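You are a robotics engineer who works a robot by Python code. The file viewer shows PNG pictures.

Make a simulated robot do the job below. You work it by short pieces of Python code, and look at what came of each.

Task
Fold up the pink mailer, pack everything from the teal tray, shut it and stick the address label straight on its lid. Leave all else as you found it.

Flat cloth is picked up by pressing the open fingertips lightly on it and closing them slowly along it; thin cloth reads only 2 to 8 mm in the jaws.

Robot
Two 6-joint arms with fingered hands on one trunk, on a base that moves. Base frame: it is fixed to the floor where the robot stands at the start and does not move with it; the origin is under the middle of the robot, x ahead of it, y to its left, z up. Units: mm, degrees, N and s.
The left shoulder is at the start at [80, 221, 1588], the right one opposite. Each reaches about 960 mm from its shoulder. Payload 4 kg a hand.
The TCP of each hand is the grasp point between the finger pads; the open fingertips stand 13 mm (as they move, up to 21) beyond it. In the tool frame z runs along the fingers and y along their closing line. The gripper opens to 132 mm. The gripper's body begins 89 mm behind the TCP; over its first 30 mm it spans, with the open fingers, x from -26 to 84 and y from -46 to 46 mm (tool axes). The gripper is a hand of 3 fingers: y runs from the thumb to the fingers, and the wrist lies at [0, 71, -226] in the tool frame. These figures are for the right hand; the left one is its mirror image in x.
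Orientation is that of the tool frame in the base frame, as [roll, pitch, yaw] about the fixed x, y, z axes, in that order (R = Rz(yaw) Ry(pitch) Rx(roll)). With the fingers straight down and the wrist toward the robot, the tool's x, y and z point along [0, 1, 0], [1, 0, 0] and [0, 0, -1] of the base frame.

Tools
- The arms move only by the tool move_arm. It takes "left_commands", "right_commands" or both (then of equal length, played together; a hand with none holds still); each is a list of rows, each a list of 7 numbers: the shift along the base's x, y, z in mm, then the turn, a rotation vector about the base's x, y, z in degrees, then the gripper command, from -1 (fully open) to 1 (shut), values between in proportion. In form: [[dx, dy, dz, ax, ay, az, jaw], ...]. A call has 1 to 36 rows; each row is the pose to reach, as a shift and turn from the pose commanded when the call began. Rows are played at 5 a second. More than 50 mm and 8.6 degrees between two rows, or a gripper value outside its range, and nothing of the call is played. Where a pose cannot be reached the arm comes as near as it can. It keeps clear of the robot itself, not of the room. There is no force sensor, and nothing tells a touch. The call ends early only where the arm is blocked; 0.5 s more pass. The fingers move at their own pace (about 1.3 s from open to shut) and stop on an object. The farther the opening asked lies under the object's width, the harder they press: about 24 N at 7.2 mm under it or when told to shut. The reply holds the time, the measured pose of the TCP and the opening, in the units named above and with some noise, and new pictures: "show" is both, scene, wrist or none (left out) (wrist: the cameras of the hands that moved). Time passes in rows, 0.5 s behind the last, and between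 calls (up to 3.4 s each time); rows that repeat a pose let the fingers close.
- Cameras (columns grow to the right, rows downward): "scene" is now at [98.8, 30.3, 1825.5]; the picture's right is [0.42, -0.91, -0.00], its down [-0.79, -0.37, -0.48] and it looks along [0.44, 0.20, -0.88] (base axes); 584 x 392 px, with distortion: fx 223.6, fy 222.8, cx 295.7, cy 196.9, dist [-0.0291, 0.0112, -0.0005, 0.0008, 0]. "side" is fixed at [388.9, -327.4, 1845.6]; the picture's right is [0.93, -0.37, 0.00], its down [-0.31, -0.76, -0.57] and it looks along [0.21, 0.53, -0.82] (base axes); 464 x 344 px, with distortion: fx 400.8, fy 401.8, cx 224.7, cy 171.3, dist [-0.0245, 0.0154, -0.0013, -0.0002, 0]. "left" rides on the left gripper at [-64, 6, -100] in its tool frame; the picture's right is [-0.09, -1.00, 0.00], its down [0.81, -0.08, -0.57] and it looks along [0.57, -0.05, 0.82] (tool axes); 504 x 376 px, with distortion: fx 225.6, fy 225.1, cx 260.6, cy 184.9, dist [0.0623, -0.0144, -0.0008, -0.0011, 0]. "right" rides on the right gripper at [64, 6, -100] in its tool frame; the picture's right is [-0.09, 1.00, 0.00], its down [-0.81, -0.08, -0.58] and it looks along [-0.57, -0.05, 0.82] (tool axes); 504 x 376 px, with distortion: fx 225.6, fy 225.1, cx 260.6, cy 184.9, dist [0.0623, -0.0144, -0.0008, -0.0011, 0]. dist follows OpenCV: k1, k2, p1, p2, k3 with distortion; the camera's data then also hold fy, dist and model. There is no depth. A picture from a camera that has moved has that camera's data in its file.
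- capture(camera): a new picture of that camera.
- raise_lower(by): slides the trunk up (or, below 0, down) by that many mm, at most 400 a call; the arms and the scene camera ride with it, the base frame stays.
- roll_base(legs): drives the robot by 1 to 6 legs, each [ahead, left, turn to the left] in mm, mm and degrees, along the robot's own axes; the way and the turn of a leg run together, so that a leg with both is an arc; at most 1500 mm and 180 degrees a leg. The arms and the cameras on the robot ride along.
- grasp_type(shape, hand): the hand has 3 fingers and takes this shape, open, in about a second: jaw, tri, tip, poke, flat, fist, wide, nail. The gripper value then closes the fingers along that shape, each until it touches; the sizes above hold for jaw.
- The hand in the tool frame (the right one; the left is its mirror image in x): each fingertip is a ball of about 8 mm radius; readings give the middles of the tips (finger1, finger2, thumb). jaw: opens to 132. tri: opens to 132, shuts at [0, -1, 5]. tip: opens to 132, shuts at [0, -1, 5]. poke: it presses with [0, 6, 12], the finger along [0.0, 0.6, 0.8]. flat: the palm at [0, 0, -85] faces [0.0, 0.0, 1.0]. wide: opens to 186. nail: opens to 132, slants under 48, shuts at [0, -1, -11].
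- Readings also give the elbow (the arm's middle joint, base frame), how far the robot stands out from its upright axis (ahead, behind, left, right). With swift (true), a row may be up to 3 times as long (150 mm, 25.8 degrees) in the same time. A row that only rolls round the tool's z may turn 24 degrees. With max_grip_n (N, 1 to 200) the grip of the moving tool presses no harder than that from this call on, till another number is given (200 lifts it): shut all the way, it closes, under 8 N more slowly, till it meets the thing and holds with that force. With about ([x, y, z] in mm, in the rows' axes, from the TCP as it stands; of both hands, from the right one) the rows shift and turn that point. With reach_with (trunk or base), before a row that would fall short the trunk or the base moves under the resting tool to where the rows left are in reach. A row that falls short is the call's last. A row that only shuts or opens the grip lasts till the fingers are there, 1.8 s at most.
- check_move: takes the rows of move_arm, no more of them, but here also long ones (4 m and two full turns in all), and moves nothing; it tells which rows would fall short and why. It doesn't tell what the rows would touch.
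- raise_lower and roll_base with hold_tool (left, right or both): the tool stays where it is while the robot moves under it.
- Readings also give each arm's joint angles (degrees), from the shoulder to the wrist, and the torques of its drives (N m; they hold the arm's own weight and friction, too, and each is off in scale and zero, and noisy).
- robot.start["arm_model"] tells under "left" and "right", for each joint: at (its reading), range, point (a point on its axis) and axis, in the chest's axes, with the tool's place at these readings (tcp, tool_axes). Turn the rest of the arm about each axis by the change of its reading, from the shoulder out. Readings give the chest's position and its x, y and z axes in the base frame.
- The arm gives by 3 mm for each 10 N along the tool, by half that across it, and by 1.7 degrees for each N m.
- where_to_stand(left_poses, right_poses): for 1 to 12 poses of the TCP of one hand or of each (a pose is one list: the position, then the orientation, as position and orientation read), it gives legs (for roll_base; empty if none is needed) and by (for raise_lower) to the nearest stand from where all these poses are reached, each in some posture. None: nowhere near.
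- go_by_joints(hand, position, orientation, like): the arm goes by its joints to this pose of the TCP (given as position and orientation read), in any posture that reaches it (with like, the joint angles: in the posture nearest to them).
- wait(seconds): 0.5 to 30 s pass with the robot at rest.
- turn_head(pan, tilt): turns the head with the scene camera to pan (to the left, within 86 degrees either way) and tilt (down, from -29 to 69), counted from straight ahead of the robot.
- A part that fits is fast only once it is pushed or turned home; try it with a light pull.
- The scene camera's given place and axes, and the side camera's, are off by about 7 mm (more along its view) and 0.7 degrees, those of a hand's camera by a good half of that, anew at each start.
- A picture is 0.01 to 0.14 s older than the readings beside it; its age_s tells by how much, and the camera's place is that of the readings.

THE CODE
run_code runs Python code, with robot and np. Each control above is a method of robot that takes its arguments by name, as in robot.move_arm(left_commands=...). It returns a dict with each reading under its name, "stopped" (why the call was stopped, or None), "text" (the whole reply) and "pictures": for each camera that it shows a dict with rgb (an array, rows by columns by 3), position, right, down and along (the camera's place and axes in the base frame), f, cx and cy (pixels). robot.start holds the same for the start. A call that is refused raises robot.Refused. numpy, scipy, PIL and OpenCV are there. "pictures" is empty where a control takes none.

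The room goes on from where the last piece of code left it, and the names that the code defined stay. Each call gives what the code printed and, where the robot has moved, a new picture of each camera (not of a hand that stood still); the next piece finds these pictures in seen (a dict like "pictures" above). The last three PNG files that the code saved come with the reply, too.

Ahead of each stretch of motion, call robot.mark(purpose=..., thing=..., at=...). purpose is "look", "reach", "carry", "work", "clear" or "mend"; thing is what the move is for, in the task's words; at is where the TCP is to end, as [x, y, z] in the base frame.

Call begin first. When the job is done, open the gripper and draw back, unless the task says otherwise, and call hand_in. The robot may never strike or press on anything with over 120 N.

Request:
begin()

```text
The code runs in /workdir/runs/start0.
t: 0.0
left_position: [441.3, 593.7, 990.3]
left_orientation: [180.0, 0.1, 90.0]
left_opening: 132.0
left_shape: jaw
left_fingertips: [[-11.8, 74.0, 4.8], [11.2, 73.4, 5.4], [-0.3, -75.4, 4.2]]
left_joint angles: [40.9, 32.1, 0.0, 52.2, -27.3, -114.0, -45.5]
left_joint torques: [0.54, 18.87, 0.63, 5.91, -0.07, -0.79, -0.2]
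left_elbow: [256.3, 371.1, 1288.9]
right_position: [606.8, -376.7, 989.7]
right_orientation: [-179.9, -0.1, 90.0]
right_opening: 131.8
right_shape: jaw
right_fingertips: [[12.5, 74.1, 5.2], [-12.3, 74.0, 5.1], [-0.2, -75.3, 3.7]]
right_joint angles: [14.8, 47.2, 0.0, 24.5, -10.0, -110.4, -15.0]
right_joint torques: [-1.99, 30.71, 1.67, 6.2, 0.01, -0.61, 0.02]
right_elbow: [373.2, -298.0, 1361.7]
trunk travel left (down, up): [-840.0, 0.0]
robot x, y, heading: [2.1, 0.2, 0.1]
stands out: [739.0, 290.0, 649.0, 425.0]
chest position: [4.2, -0.2, 1586.0]
chest axes: [[1.0, 0.0, -0.0032], [0.0, 1.0, -0.0006], [0.0032, 0.0006, 1.0]]
head pan, tilt: [24.9, 61.0]
at 0 s; pictures: scene, right, left, side
```

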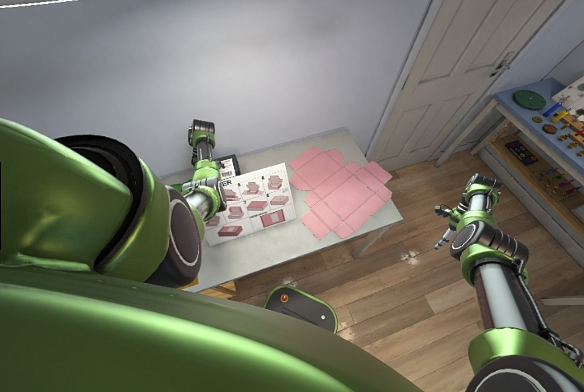

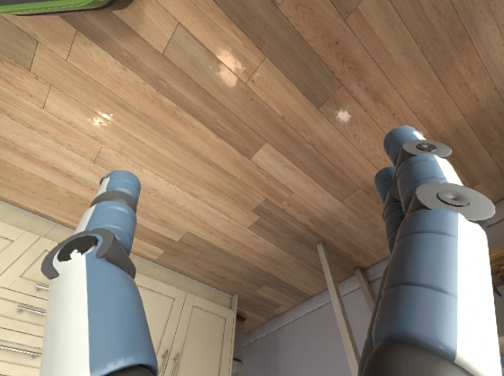

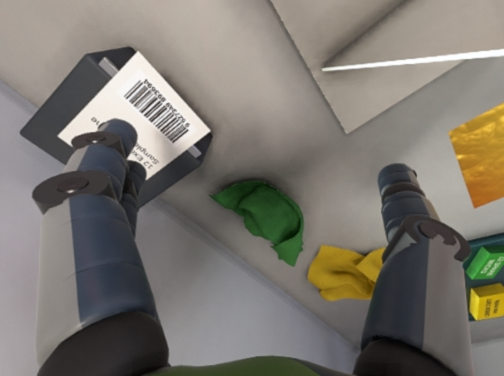

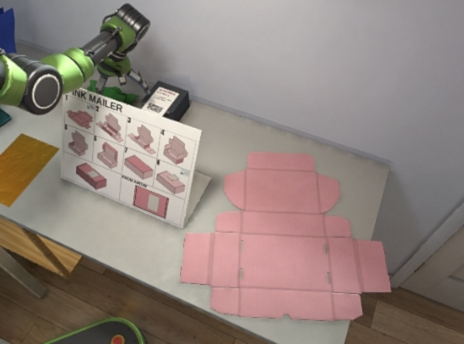

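```python
import numpy as np, cv2, json
from PIL import Image
S=robot.start
print(S.keys())
for k,v in S.items():
    if k not in('pictures','text'): print(k, v)
for k,p in S['pictures'].items():
    print(k,{a:(b if a!='rgb' else b.shape) for a,b in p.items()})
def up(p,name,s=3,box=None):
    im=p['rgb'] if isinstance(p,dict) else p
    if box is not None:
        im=im[box[1]:box[3],box[0]:box[2]]
    im=cv2.resize(im,None,fx=s,fy=s,interpolation=cv2.INTER_CUBIC)
    Image.fromarray(im).save(name)
up(S['pictures']['side'],'side.png',3)
up(S['pictures']['scene'],'scene.png',5,(160,100,420,310))
up(S['pictures']['side'],'card.png',8,(50,80,220,240))
```

```text
dict_keys(['stopped', 'text', 't', 'left_position', 'left_orientation', 'left_opening', 'left_shape', 'left_fingertips', 'left_joint angles', 'left_joint torques', 'left_elbow', 'right_position', 'right_orientation', 'right_opening', 'right_shape', 'right_fingertips', 'right_joint angles', 'right_joint torques', 'right_elbow', 'trunk travel left (down, up)', 'robot x, y, heading', 'stands out', 'chest position', 'chest axes', 'head pan, tilt', 'pictures', 'arm_model'])
stopped None
t 0.0
left_position [441.3, 593.7, 990.3]
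left_orientation [180.0, 0.1, 90.0]
left_opening 132.0
left_shape jaw
left_fingertips [[-11.8, 74.0, 4.8], [11.2, 73.4, 5.4], [-0.3, -75.4, 4.2]]
left_joint angles [40.9, 32.1, 0.0, 52.2, -27.3, -114.0, -45.5]
left_joint torques [0.54, 18.87, 0.63, 5.91, -0.07, -0.79, -0.2]
left_elbow [256.3, 371.1, 1288.9]
right_position [606.8, -376.7, 989.7]
right_orientation [-179.9, -0.1, 90.0]
right_opening 131.8
right_shape jaw
right_fingertips [[12.5, 74.1, 5.2], [-12.3, 74.0, 5.1], [-0.2, -75.3, 3.7]]
right_joint angles [14.8, 47.2, 0.0, 24.5, -10.0, -110.4, -15.0]
right_joint torques [-1.99, 30.71, 1.67, 6.2, 0.01, -0.61, 0.02]
right_elbow [373.2, -298.0, 1361.7]
trunk travel left (down, up) [-840.0, 0.0]
robot x, y, heading [2.1, 0.2, 0.1]
stands out [739.0, 290.0, 649.0, 425.0]
chest position [4.2, -0.2, 1586.0]
chest axes [[1.0, 0.0, -0.0032], [0.0, 1.0, -0.0006], [0.0032, 0.0006, 1.0]]
head pan, tilt [24.9, 61.0]
arm_model {'left': {'at': [40.91, 32.13, 0.0, 52.16, -27.32, -113.95, -45.45], 'range': [[-107.0, 107.0], [-66.0, 124.0], [0.0, 0.0], [2.0, 147.0], [-164.0, 164.0], [-115.0, 115.0], [-172.0, 172.0]], 'point': [[74.6, 219.9, 104.1], [75.0, 219.9, 0.5], [120.5, 259.2, -94.6], [250.9, 371.8, -296.2], [330.5, 440.6, -344.6], [505.5, 592.2, -367.0], [460.8, 592.2, -420.9]], 'axis': [[-0.0032, -0.0006, 1.0], [0.6548, -0.7558, 0.0017], [0.0, 0.0, 0.0], [0.6548, -0.7558, 0.0017], [-0.7523, -0.6516, 0.0967], [0.5487, -0.7011, -0.4554], [0.6386, -0.0001, 0.7696]], 'slides': [False, False, False, False, False, False, False], 'tcp': [436.0, 592.3, -593.0], 'tool_axes': [[-0.0004, 1.0, 0.0004], [1.0, 0.0004, 0.0055], [0.0055, 0.0004, -1.0]]}, 'right': {'at': [14.8, 47.25, 0.0, 24.45, -10.04, -110.36, -14.98], 'range': [[-107.0, 107.0], [-66.0, 124.0], [0.0, 0.0], [2.0, 147.0],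 [-164.0, 164.0], [-115.0, 115.0], [-172.0, 172.0]], 'point': [[74.6, -221.8, 103.9], [75.0, -221.7, 0.3], [155.1, -242.8, -75.9], [366.8, -298.5, -225.5], [456.0, -322.0, -295.7], [669.7, -378.3, -368.0], [625.0, -378.3, -421.9]], 'axis': [[0.0032, 0.0006, -1.0], [-0.2554, -0.9668, -0.0014], [0.0, 0.0, 0.0], [-0.2554, -0.9668, -0.0014], [0.9189, -0.2423, -0.3112], [-0.1991, -0.9661, 0.1644], [-0.6389, 0.0008, -0.7693]], 'slides': [False, False, False, False, False, False, False], 'tcp': [600.1, -378.1, -594.0], 'tool_axes': [[0.0002, 1.0, 0.0008], [1.0, -0.0002, 0.005], [0.005, 0.0008, -1.0]]}}
scene {'position': array([  98.8,   30.3, 1825.5]), 'right': array([ 4.212e-01, -9.070e-01, -8.000e-04]), 'down': array([-0.7946, -0.3685, -0.4826]), 'along': array([ 0.4374,  0.2039, -0.8759]), 'f': 223.6, 'cx': 295.7, 'cy': 196.9, 'fy': 222.8, 'dist': array([-0.0291,  0.0112, -0.0005,  0.0008,  0.    ]), 'model': 'radial', 'age_s': 0.106, 'rgb': (392, 584, 3)}
right {'position': array([ 611.9, -312.5, 1089.1]), 'right': array([ 9.956e-01, -9.400e-02, -2.000e-04]), 'down': array([-0.0767, -0.8143,  0.5753]), 'along': array([-0.0542, -0.5727, -0.8179]), 'f': 225.6, 'cx': 260.6, 'cy': 184.9, 'fy': 225.1, 'dist': array([ 0.0623, -0.0144, -0.0008, -0.0011,  0.    ]), 'model': 'radial', 'age_s': 0.086, 'rgb': (376, 504, 3)}
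left {'position': array([ 448. ,  530.3, 1091.6]), 'right': array([-0.9956, -0.0936,  0.0012]), 'down': array([-0.076 ,  0.8149,  0.5746]), 'along': array([-0.0548,  0.572 , -0.8184]), 'f': 225.6, 'cx': 260.6, 'cy': 184.9, 'fy': 225.1, 'dist': array([ 0.0623, -0.0144, -0.0008, -0.0011,  0.    ]), 'model': 'radial', 'age_s': 0.076, 'rgb': (376, 504, 3)}
side {'position': array([ 388.9, -327.4, 1845.6]), 'right': array([ 0.9281, -0.3724,  0.    ]), 'down': array([-0.3066, -0.764 , -0.5678]), 'along': array([ 0.2115,  0.5269, -0.8232]), 'f': 400.8, 'cx': 224.7, 'cy': 171.3, 'fy': 401.8, 'dist': array([-0.0245,  0.0154, -0.0013, -0.0002,  0.    ]), 'model': 'radial', 'age_s': 0.097, 'rgb': (344, 464, 3)}
at 0 s; pictures: side.png, scene.png, card.png
```

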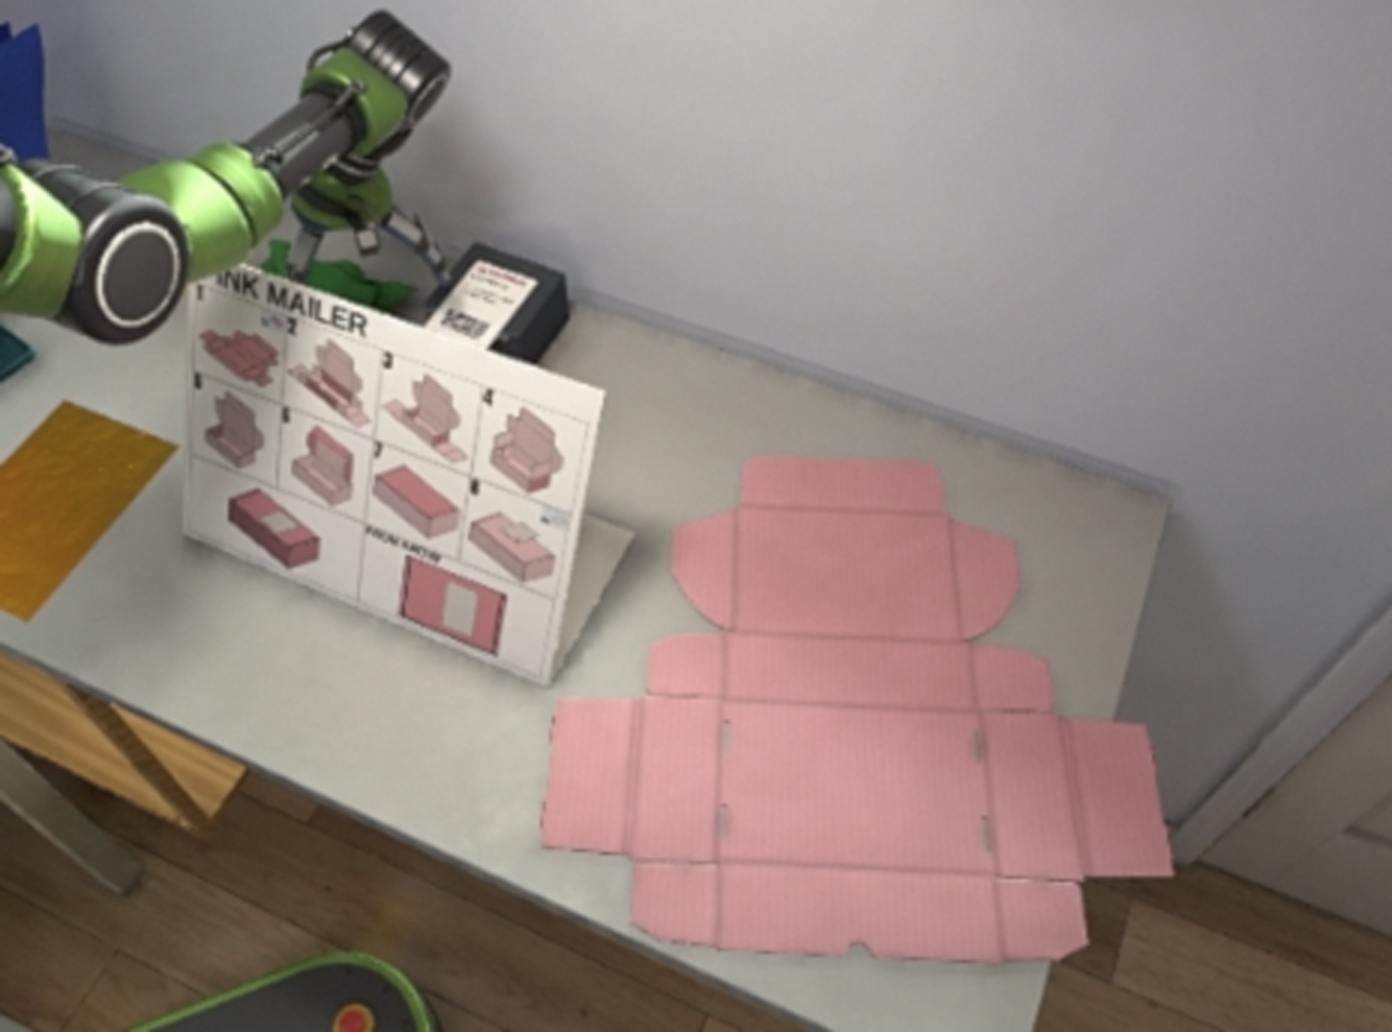

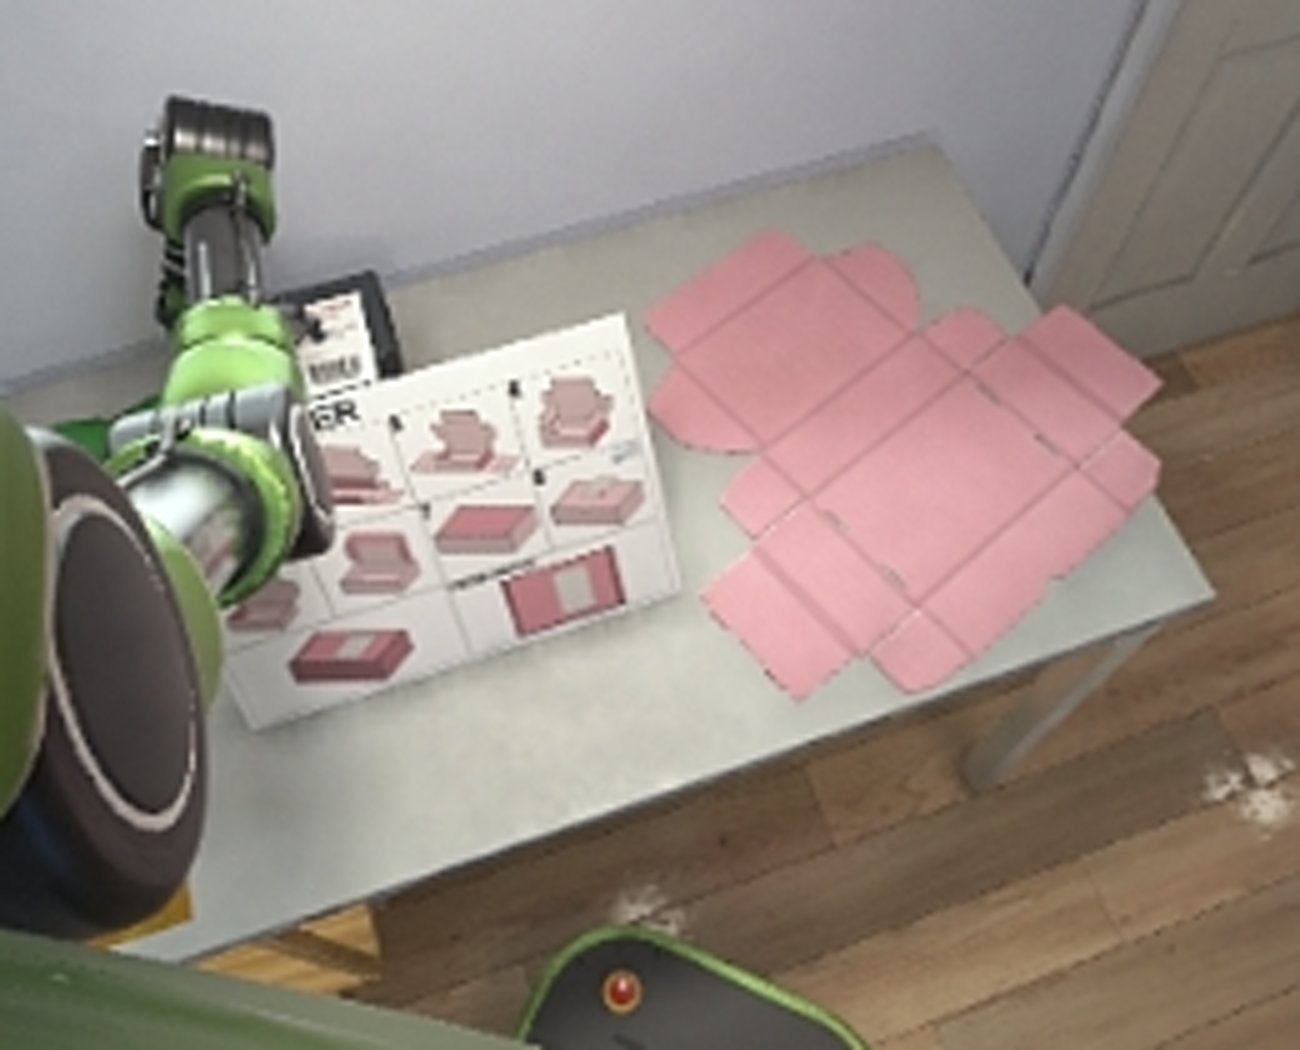

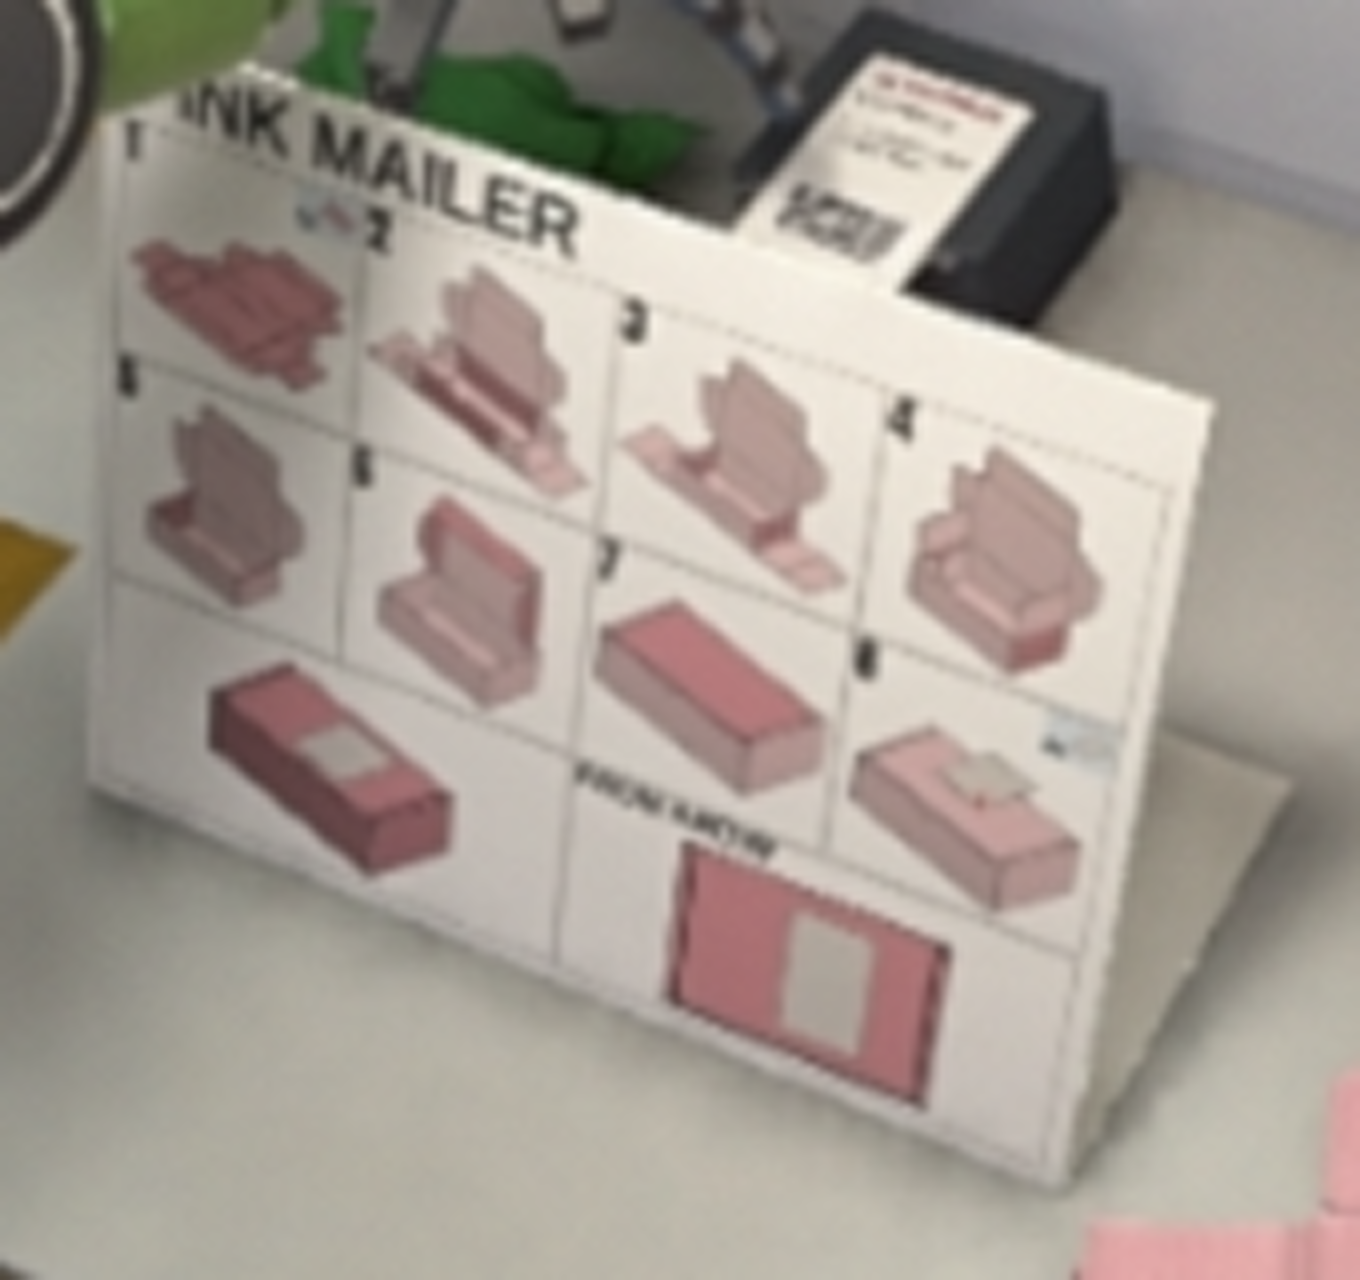

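```python
from scipy.spatial.transform import Rotation as Rot
from scipy.optimize import least_squares
np.set_printoptions(precision=1,suppress=True,linewidth=160)
def Kd(p): return np.array([[p['f'],0,p['cx']],[0,p['fy'],p['cy']],[0,0,1]]),np.array(p['dist'],float)
def Rc(p):
    M=np.array([p['right'],p['down'],p['along']],float).T
    u,s,vt=np.linalg.svd(M); return u@vt
def ray(p,uv):
    K,d=Kd(p)
    n=cv2.undistortPointsIter(np.array(uv,float).reshape(-1,1,2),K,d,None,None,(cv2.TERM_CRITERIA_COUNT|cv2.TERM_CRITERIA_EPS,50,1e-9)).reshape(-1,2)
    v=np.c_[n,np.ones(len(n))]@Rc(p).T
    return v/np.linalg.norm(v,axis=1,keepdims=True)
def onz(p,uv,z):
    v=ray(p,uv); o=np.array(p['position'],float)
    return o+v*((z-o[2])/v[:,2])[:,None]
def proj(p,P):
    P=np.array(P,float).reshape(-1,3); K,d=Kd(p)
    c=(P-np.array(p['position']))@Rc(p)
    return cv2.projectPoints(c,np.zeros(3),np.zeros(3),K,d)[0].reshape(-1,2)
def tri(obs):
    A=np.zeros((3,3));b=np.zeros(3)
    for p,uv in obs:
        v=ray(p,uv)[0];M=np.eye(3)-np.outer(v,v);A+=M;b+=M@np.array(p['position'])
    X=np.linalg.solve(A,b)
    return X,[float(np.linalg.norm(np.cross(X-np.array(p['position']),ray(p,uv)[0]))) for p,uv in obs]
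def cap(c,n=1):
    ims=[]
    for i in range(n):
        r=robot.capture(camera=c); p=r['pictures'][c]; ims.append(p['rgb'].astype(float))
    p=dict(p); p['rgb']=np.clip(np.mean(ims,0)+.5,0,255).astype(np.uint8); return p
def grid(p,name,s,box=None,step=10,gain=1,pts=None):
    im=p['rgb']
    if box is None: box=(0,0,im.shape[1],im.shape[0])
    im=im[box[1]:box[3],box[0]:box[2]]
    im=cv2.resize(im,None,fx=s,fy=s,interpolation=cv2.INTER_CUBIC)
    im=np.clip(im.astype(float)*gain,0,255).astype(np.uint8).copy()
    for u in range((box[0]+step-1)//step*step,box[2],step):
        x=int((u-box[0]+.5)*s); cv2.line(im,(x,0),(x,8),(255,255,0),1); cv2.putText(im,str(u),(x-12,20),0,.38,(255,255,0),1)
    for v in range((box[1]+step-1)//step*step,box[3],step):
        y=int((v-box[1]+.5)*s); cv2.line(im,(0,y),(8,y),(255,255,0),1); cv2.putText(im,str(v),(10,y+4),0,.38,(255,255,0),1)
    if pts is not None:
        for q in pts: cv2.circle(im,(int((q[0]-box[0]+.5)*s),int((q[1]-box[1]+.5)*s)),3,(0,255,255),1)
    Image.fromarray(im).save(name)
r=robot.capture(camera='side'); print(r.keys(), r['text'])
side0=cap('side',8); scene0=cap('scene',8); left0=cap('left',6)
grid(side0,'a.png',6,(170,140,400,330))
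grid(scene0,'b.png',10,(280,120,410,250))
grid(left0,'c.png',3,step=20)
```

```text
dict_keys(['stopped', 'text', 'taken', 'pictures']) taken
at 0 s; pictures: a.png, b.png, c.png
```

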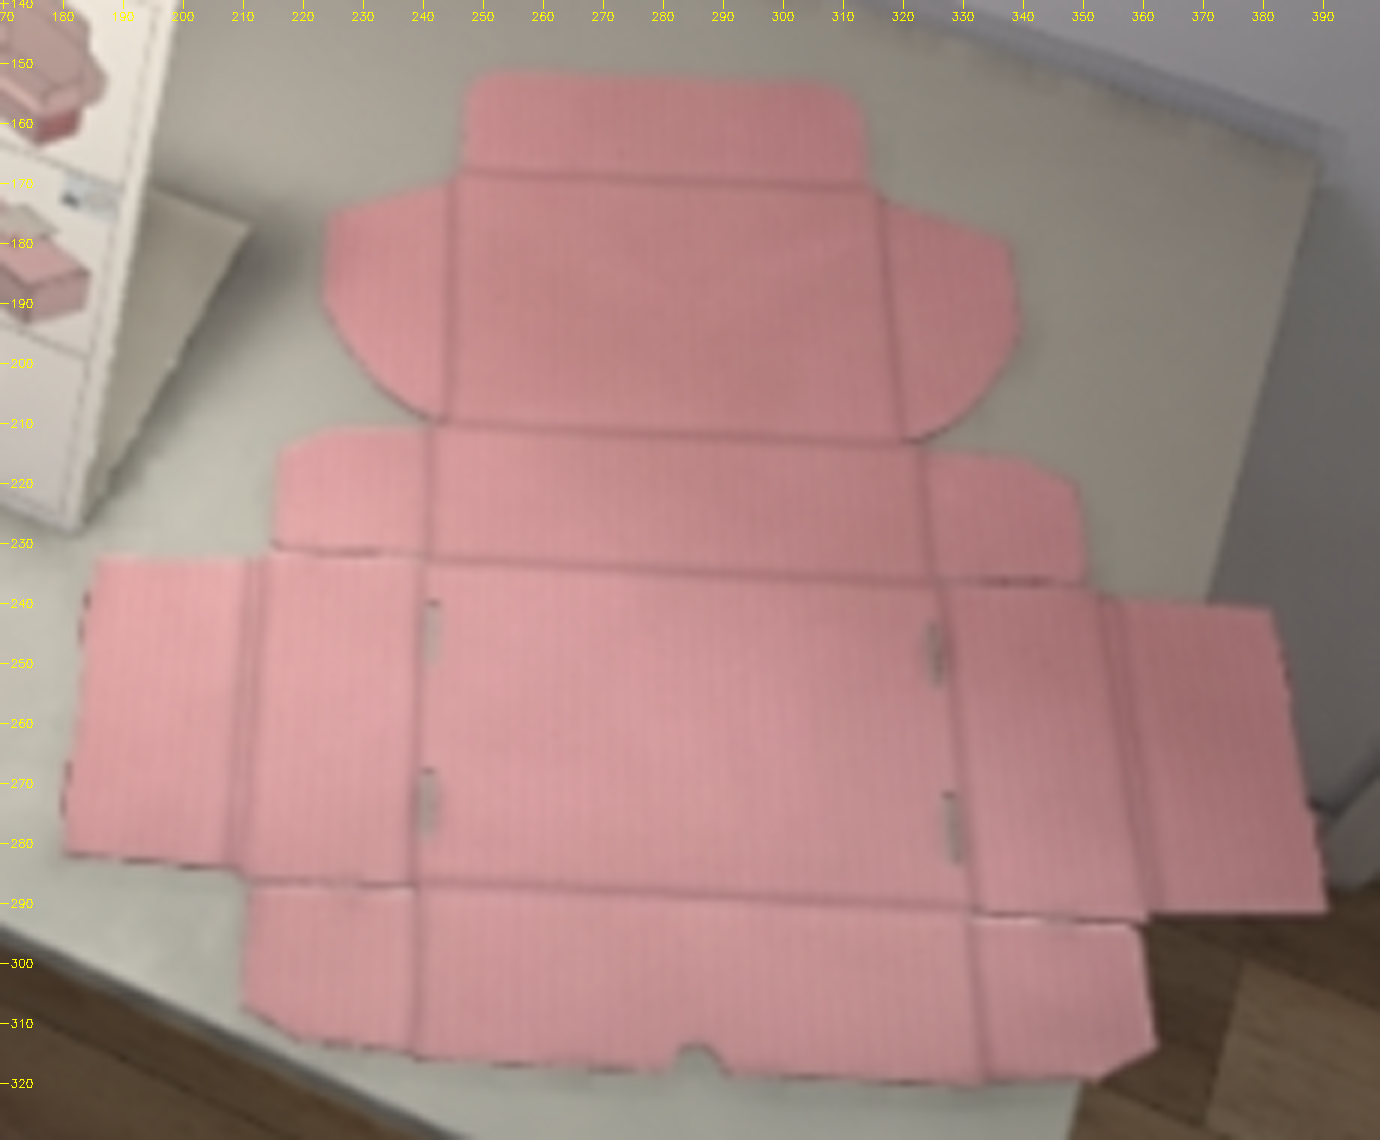

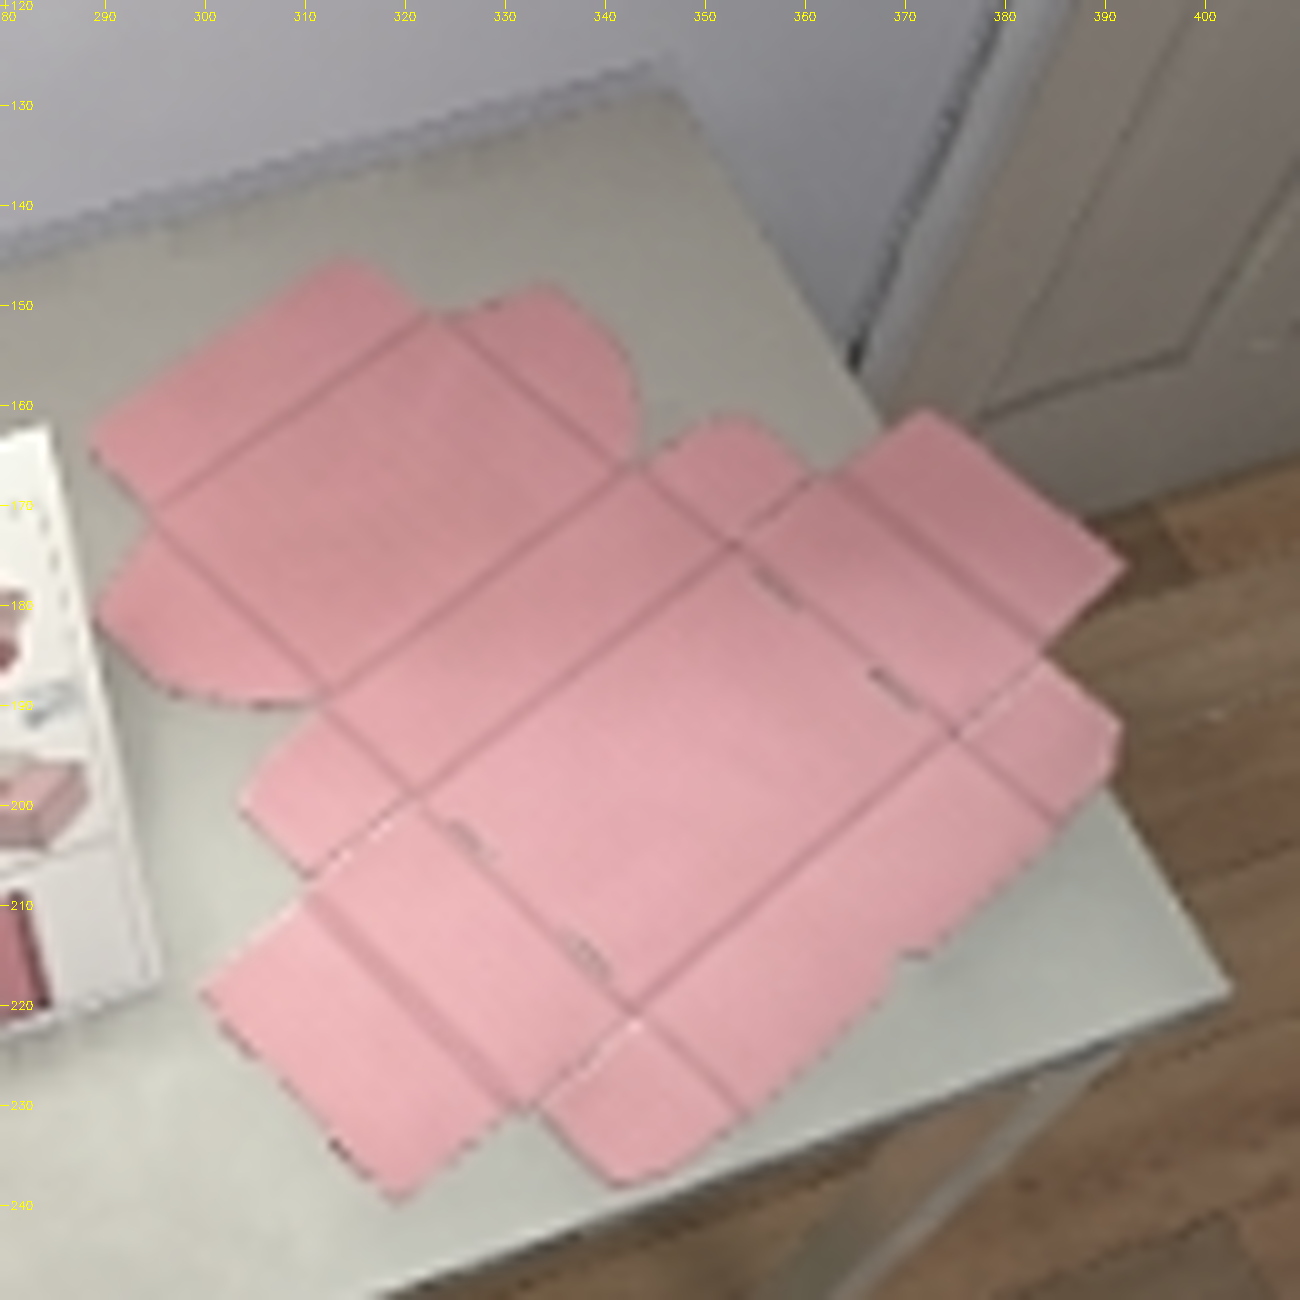

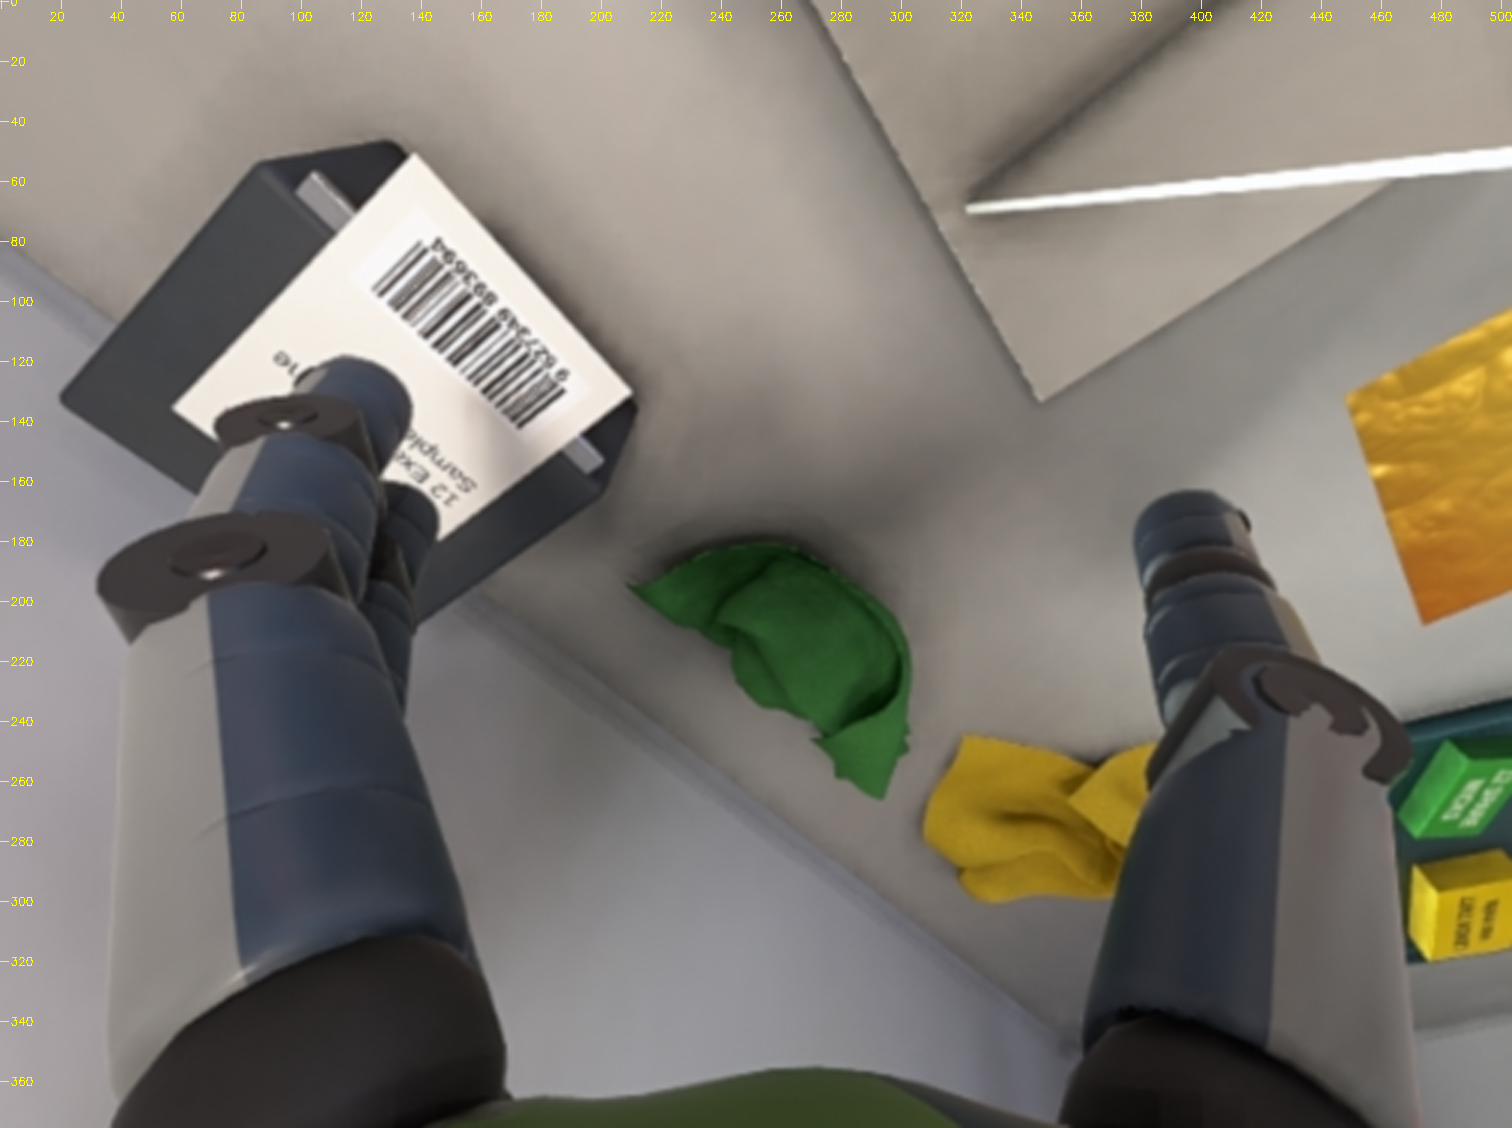

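```python
def z2p(xy,s,o): return np.array([o[0]+xy[0]/s-.5,o[1]+xy[1]/s-.5])
C={'BL':((425,557),(415,797)),'BR':((943,585),(735,544)),'FL':((413,884),(636,1012)),'FR':((977,911),(956,735)),
'bwL':((432,424),(325,703)),'bwR':((920,445),(640,470)),'lidL':((455,175),(155,512)),'lidR':((880,190),(435,314)),
'iLb':((97,558),(200,993)),'iLf':((63,853),(400,1203)),'iRb':((1272,610),(928,407)),'iRf':((1328,912),(1128,566)),
'fwL':((415,1058),(748,1115)),'fwR':((987,1085),(1060,823)),'tabBR':((1318,155),(672,85))}
P0={}
for k,(a,b) in C.items():
    X,e=tri([(side0,z2p(a,6,(170,140))),(scene0,z2p(b,10,(280,120)))]); P0[k]=X; print(k,X,np.round(e,1))
print(np.linalg.norm(P0['BL']-P0['BR']),np.linalg.norm(P0['FL']-P0['FR']),np.linalg.norm(P0['BL']-P0['FL']),np.linalg.norm(P0['BR']-P0['FR']))
grid(scene0,'a.png',2.5,step=20)
grid(side0,'b.png',6,(0,0,230,260),gain=1.2)
```

```text
BL [626.2 130.  825.4] [15.9 15.9]
BR [851.   31.  813.6] [16.8 16.8]
FL [561.1 -10.9 825.4] [16.8 16.8]
FR [ 786.5 -110.8  811.7] [16. 16.]
bwL [656.1 192.4 828.9] [15.7 15.7]
bwR [872.8  95.7 821.2] [14.3 14.3]
lidL [723.3 320.  835.6] [16.4 16.4]
lidR [932.7 239.8 815. ] [15.3 15.3]
iLb [482.2 184.1 828.8] [14.9 14.9]
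iLf [424.4  56.5 829.2] [16.2 16.2]
iRb [988.7 -38.8 812.7] [16.3 16.3]
iRf [ 930.4 -168.6  810.5] [16.8 16.8]
fwL [534.5 -77.4 821.6] [17.9 17.9]
fwR [ 753.9 -174.8  814.6] [19. 19.]
tabBR [1161.   172.8  817.3] [17.1 17.1]
245.86158992418171 246.9138611012414 155.3062100973905 155.83756626619862
at 0 s; pictures: a.png, b.png
```

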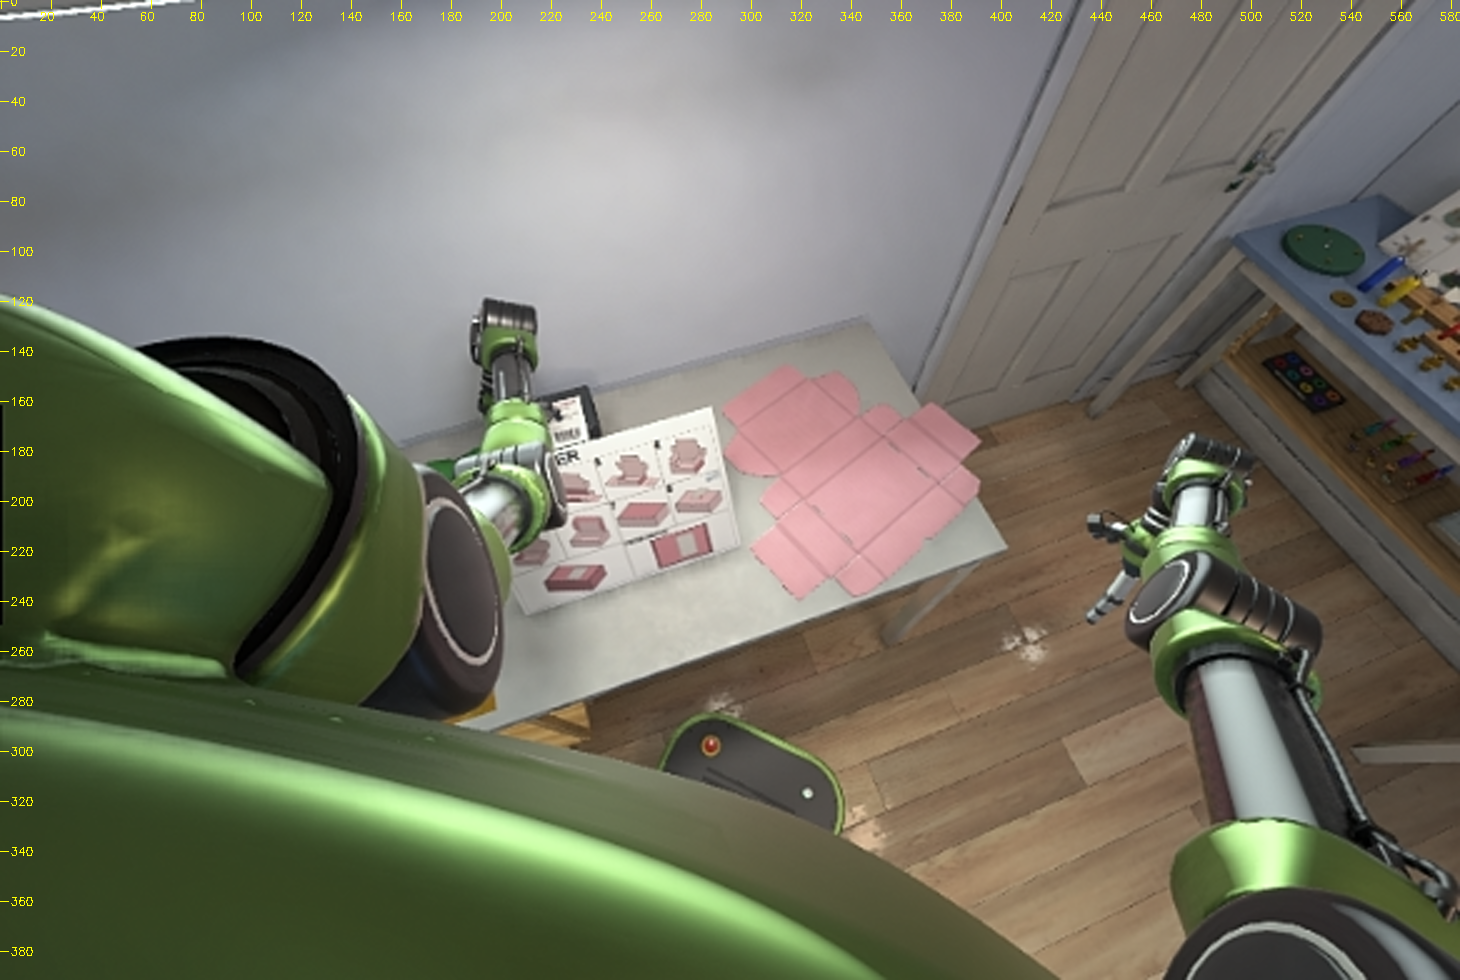

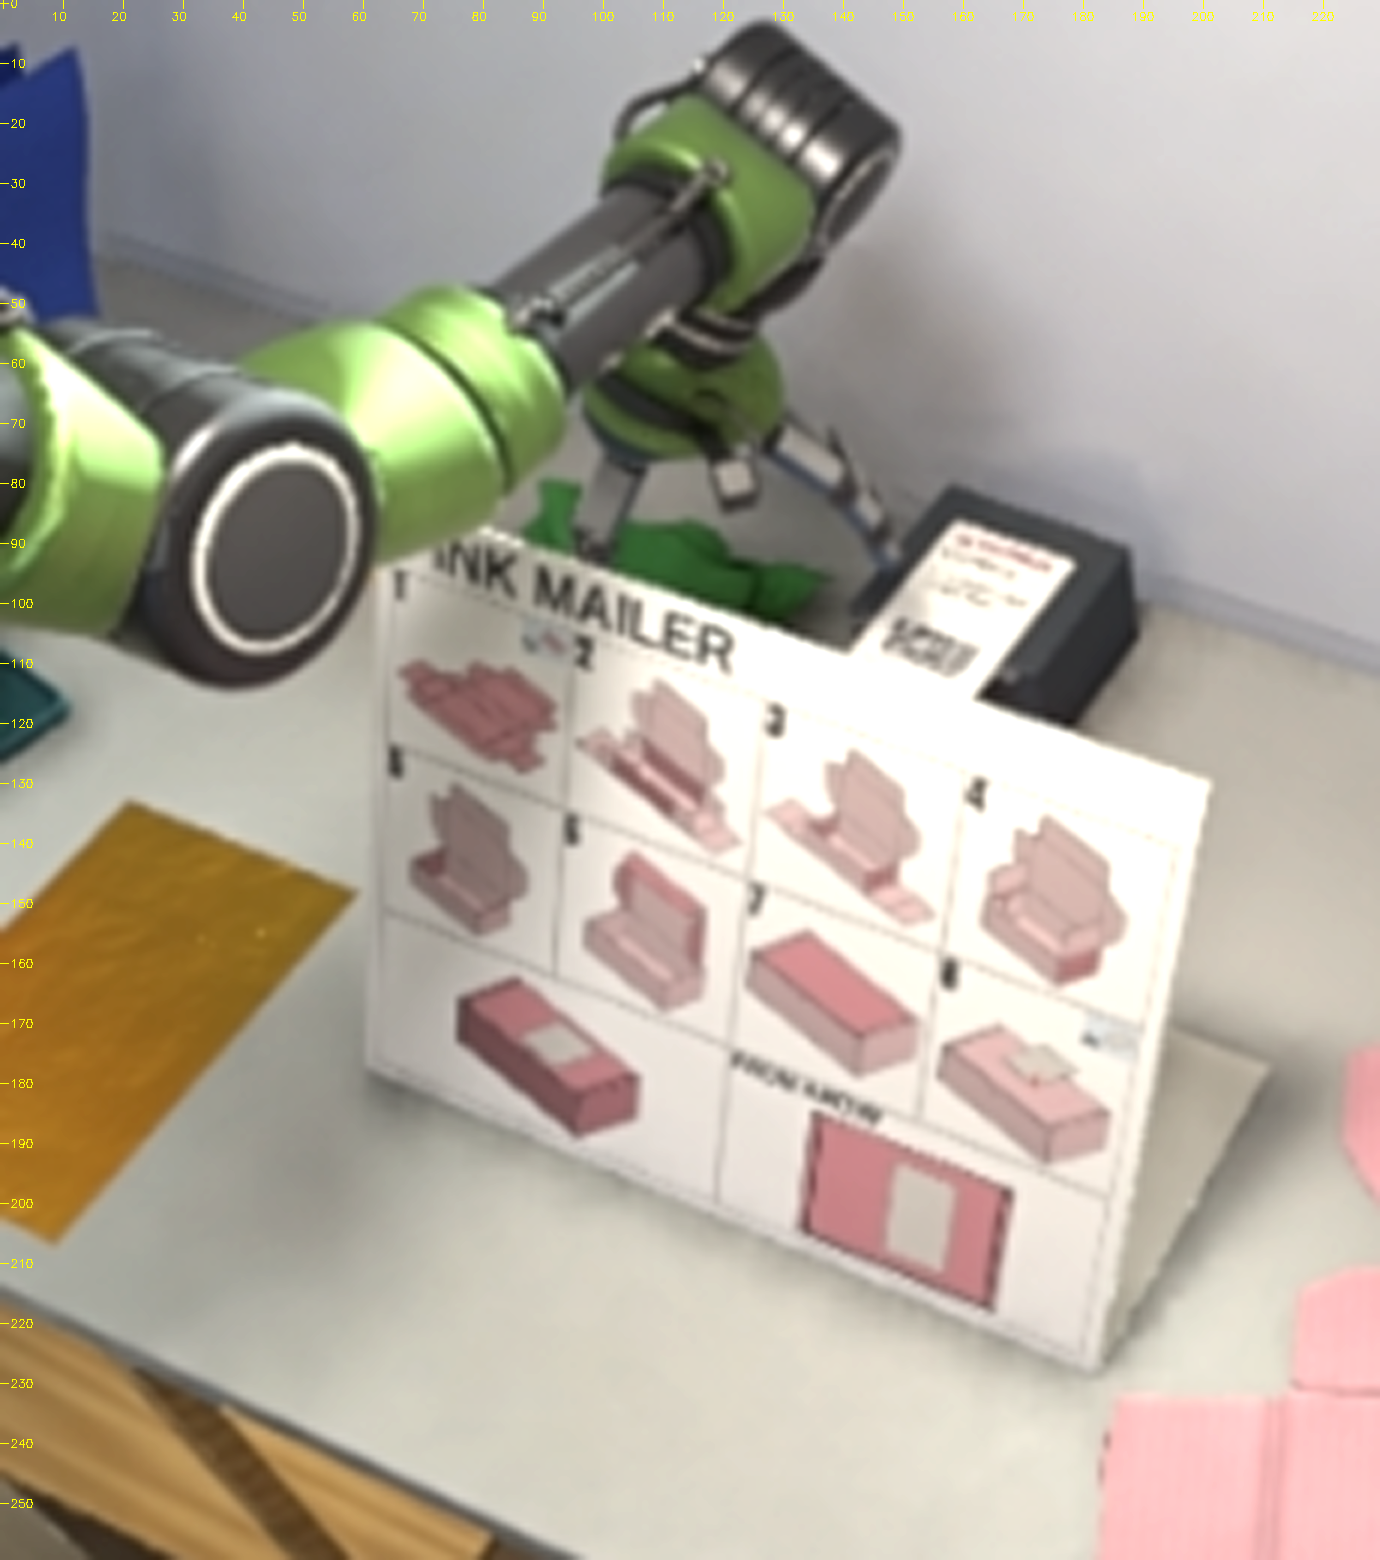

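```python
Z=820
for nm,uv in {'tabFR':z2p((1232,992),10,(280,120)),'tabBR':z2p((672,85),10,(280,120)),'frontedge':(192,290),'front2':z2p((380,1292),10,(280,120)),'cardBR':z2p((160,988),10,(280,120)),'cardBL':(210,246),'backedge':(165,178)}.items():
    print('scene',nm,onz(scene0,uv,Z)[0])
for nm,uv in {'cardBR':(182.5,228),'cardBL':(60.5,179),'cardfoot':(211,177.5),'foilA':(20.5,132.5),'foilB':(59,148),'foilC':(8,207),'tray':(11,118),'tabBR':(389.5,165.5),'front':(0,214),'front2':(245,328)}.items():
    print('side',nm,onz(side0,uv,Z)[0])
print(onz(scene0,[(283,285),(335,310),(540,298),(583,300),(436,166),(357,257)],0))
# common pts left/side
for nm,a,b in [('foilA',(448,132),(59,148)),('foilB',(474,208),(20.5,132.5)),('green',(209,194),(138,96)),('cardTL',(322,69),(62,82))]:
    print(nm,tri([(left0,a),(side0,b)]), onz(left0,a,Z))
right0=cap('right',4)
grid(right0,'a.png',2.5,step=20)
grid(side0,'b.png',12,(90,40,200,130),gain=1.1)
grid(scene0,'c.png',12,(180,110,300,200),gain=1.1)
```

```text
scene tabFR [ 710.2 -262.2  820. ]
scene tabBR [1178.9  183.6  820. ]
scene frontedge [  9.3 471.6 820. ]
scene front2 [397.3  60.3 820. ]
scene cardBR [492.  214.9 820. ]
scene cardBL [199.7 513.4 820. ]
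scene backedge [408.1 959.8 820. ]
side cardBR [468.7 192.8 820. ]
side cardBL [172.5 490.3 820. ]
side cardfoot [604.6 323.3 820. ]
side foilA [ 76.4 729.2 820. ]
side foilB [186.8 614.4 820. ]
side foilC [ 12.5 448.  820. ]
side tray [ 52.5 808.6 820. ]
side tabBR [1142.5  155.9  820. ]
side front [-11.4 432.4 820. ]
side front2 [ 524.8 -122.9  820. ]
[[  265.5   217.2     0. ]
 [  269.9  -205.7     0. ]
 [  991.1 -1586.      0. ]
 [ 1110.6 -1869.7    -0. ]
 [ 1937.9  -688.7     0. ]
 [  711.7  -233.4     0. ]]
foilA (array([184.8, 629.9, 798.3]), [3.7546974043241326, 3.7546974043240327]) [[208.  619.8 820. ]]
foilB (array([ 69.5, 752.7, 795.5]), [1.145369819974284, 1.145369819974319]) [[101.9 733.1 820. ]]
green (array([487.1, 694.7, 876. ]), [7.365787590257892, 7.365787590257826]) [[505.7 744.1 820. ]]
cardTL (array([ 366.9,  539.4, 1106.2]), [82.60935617779946, 82.60935617779951]) [[378.7 563.5 820. ]]
at 0 s; pictures: a.png, b.png, c.png
```

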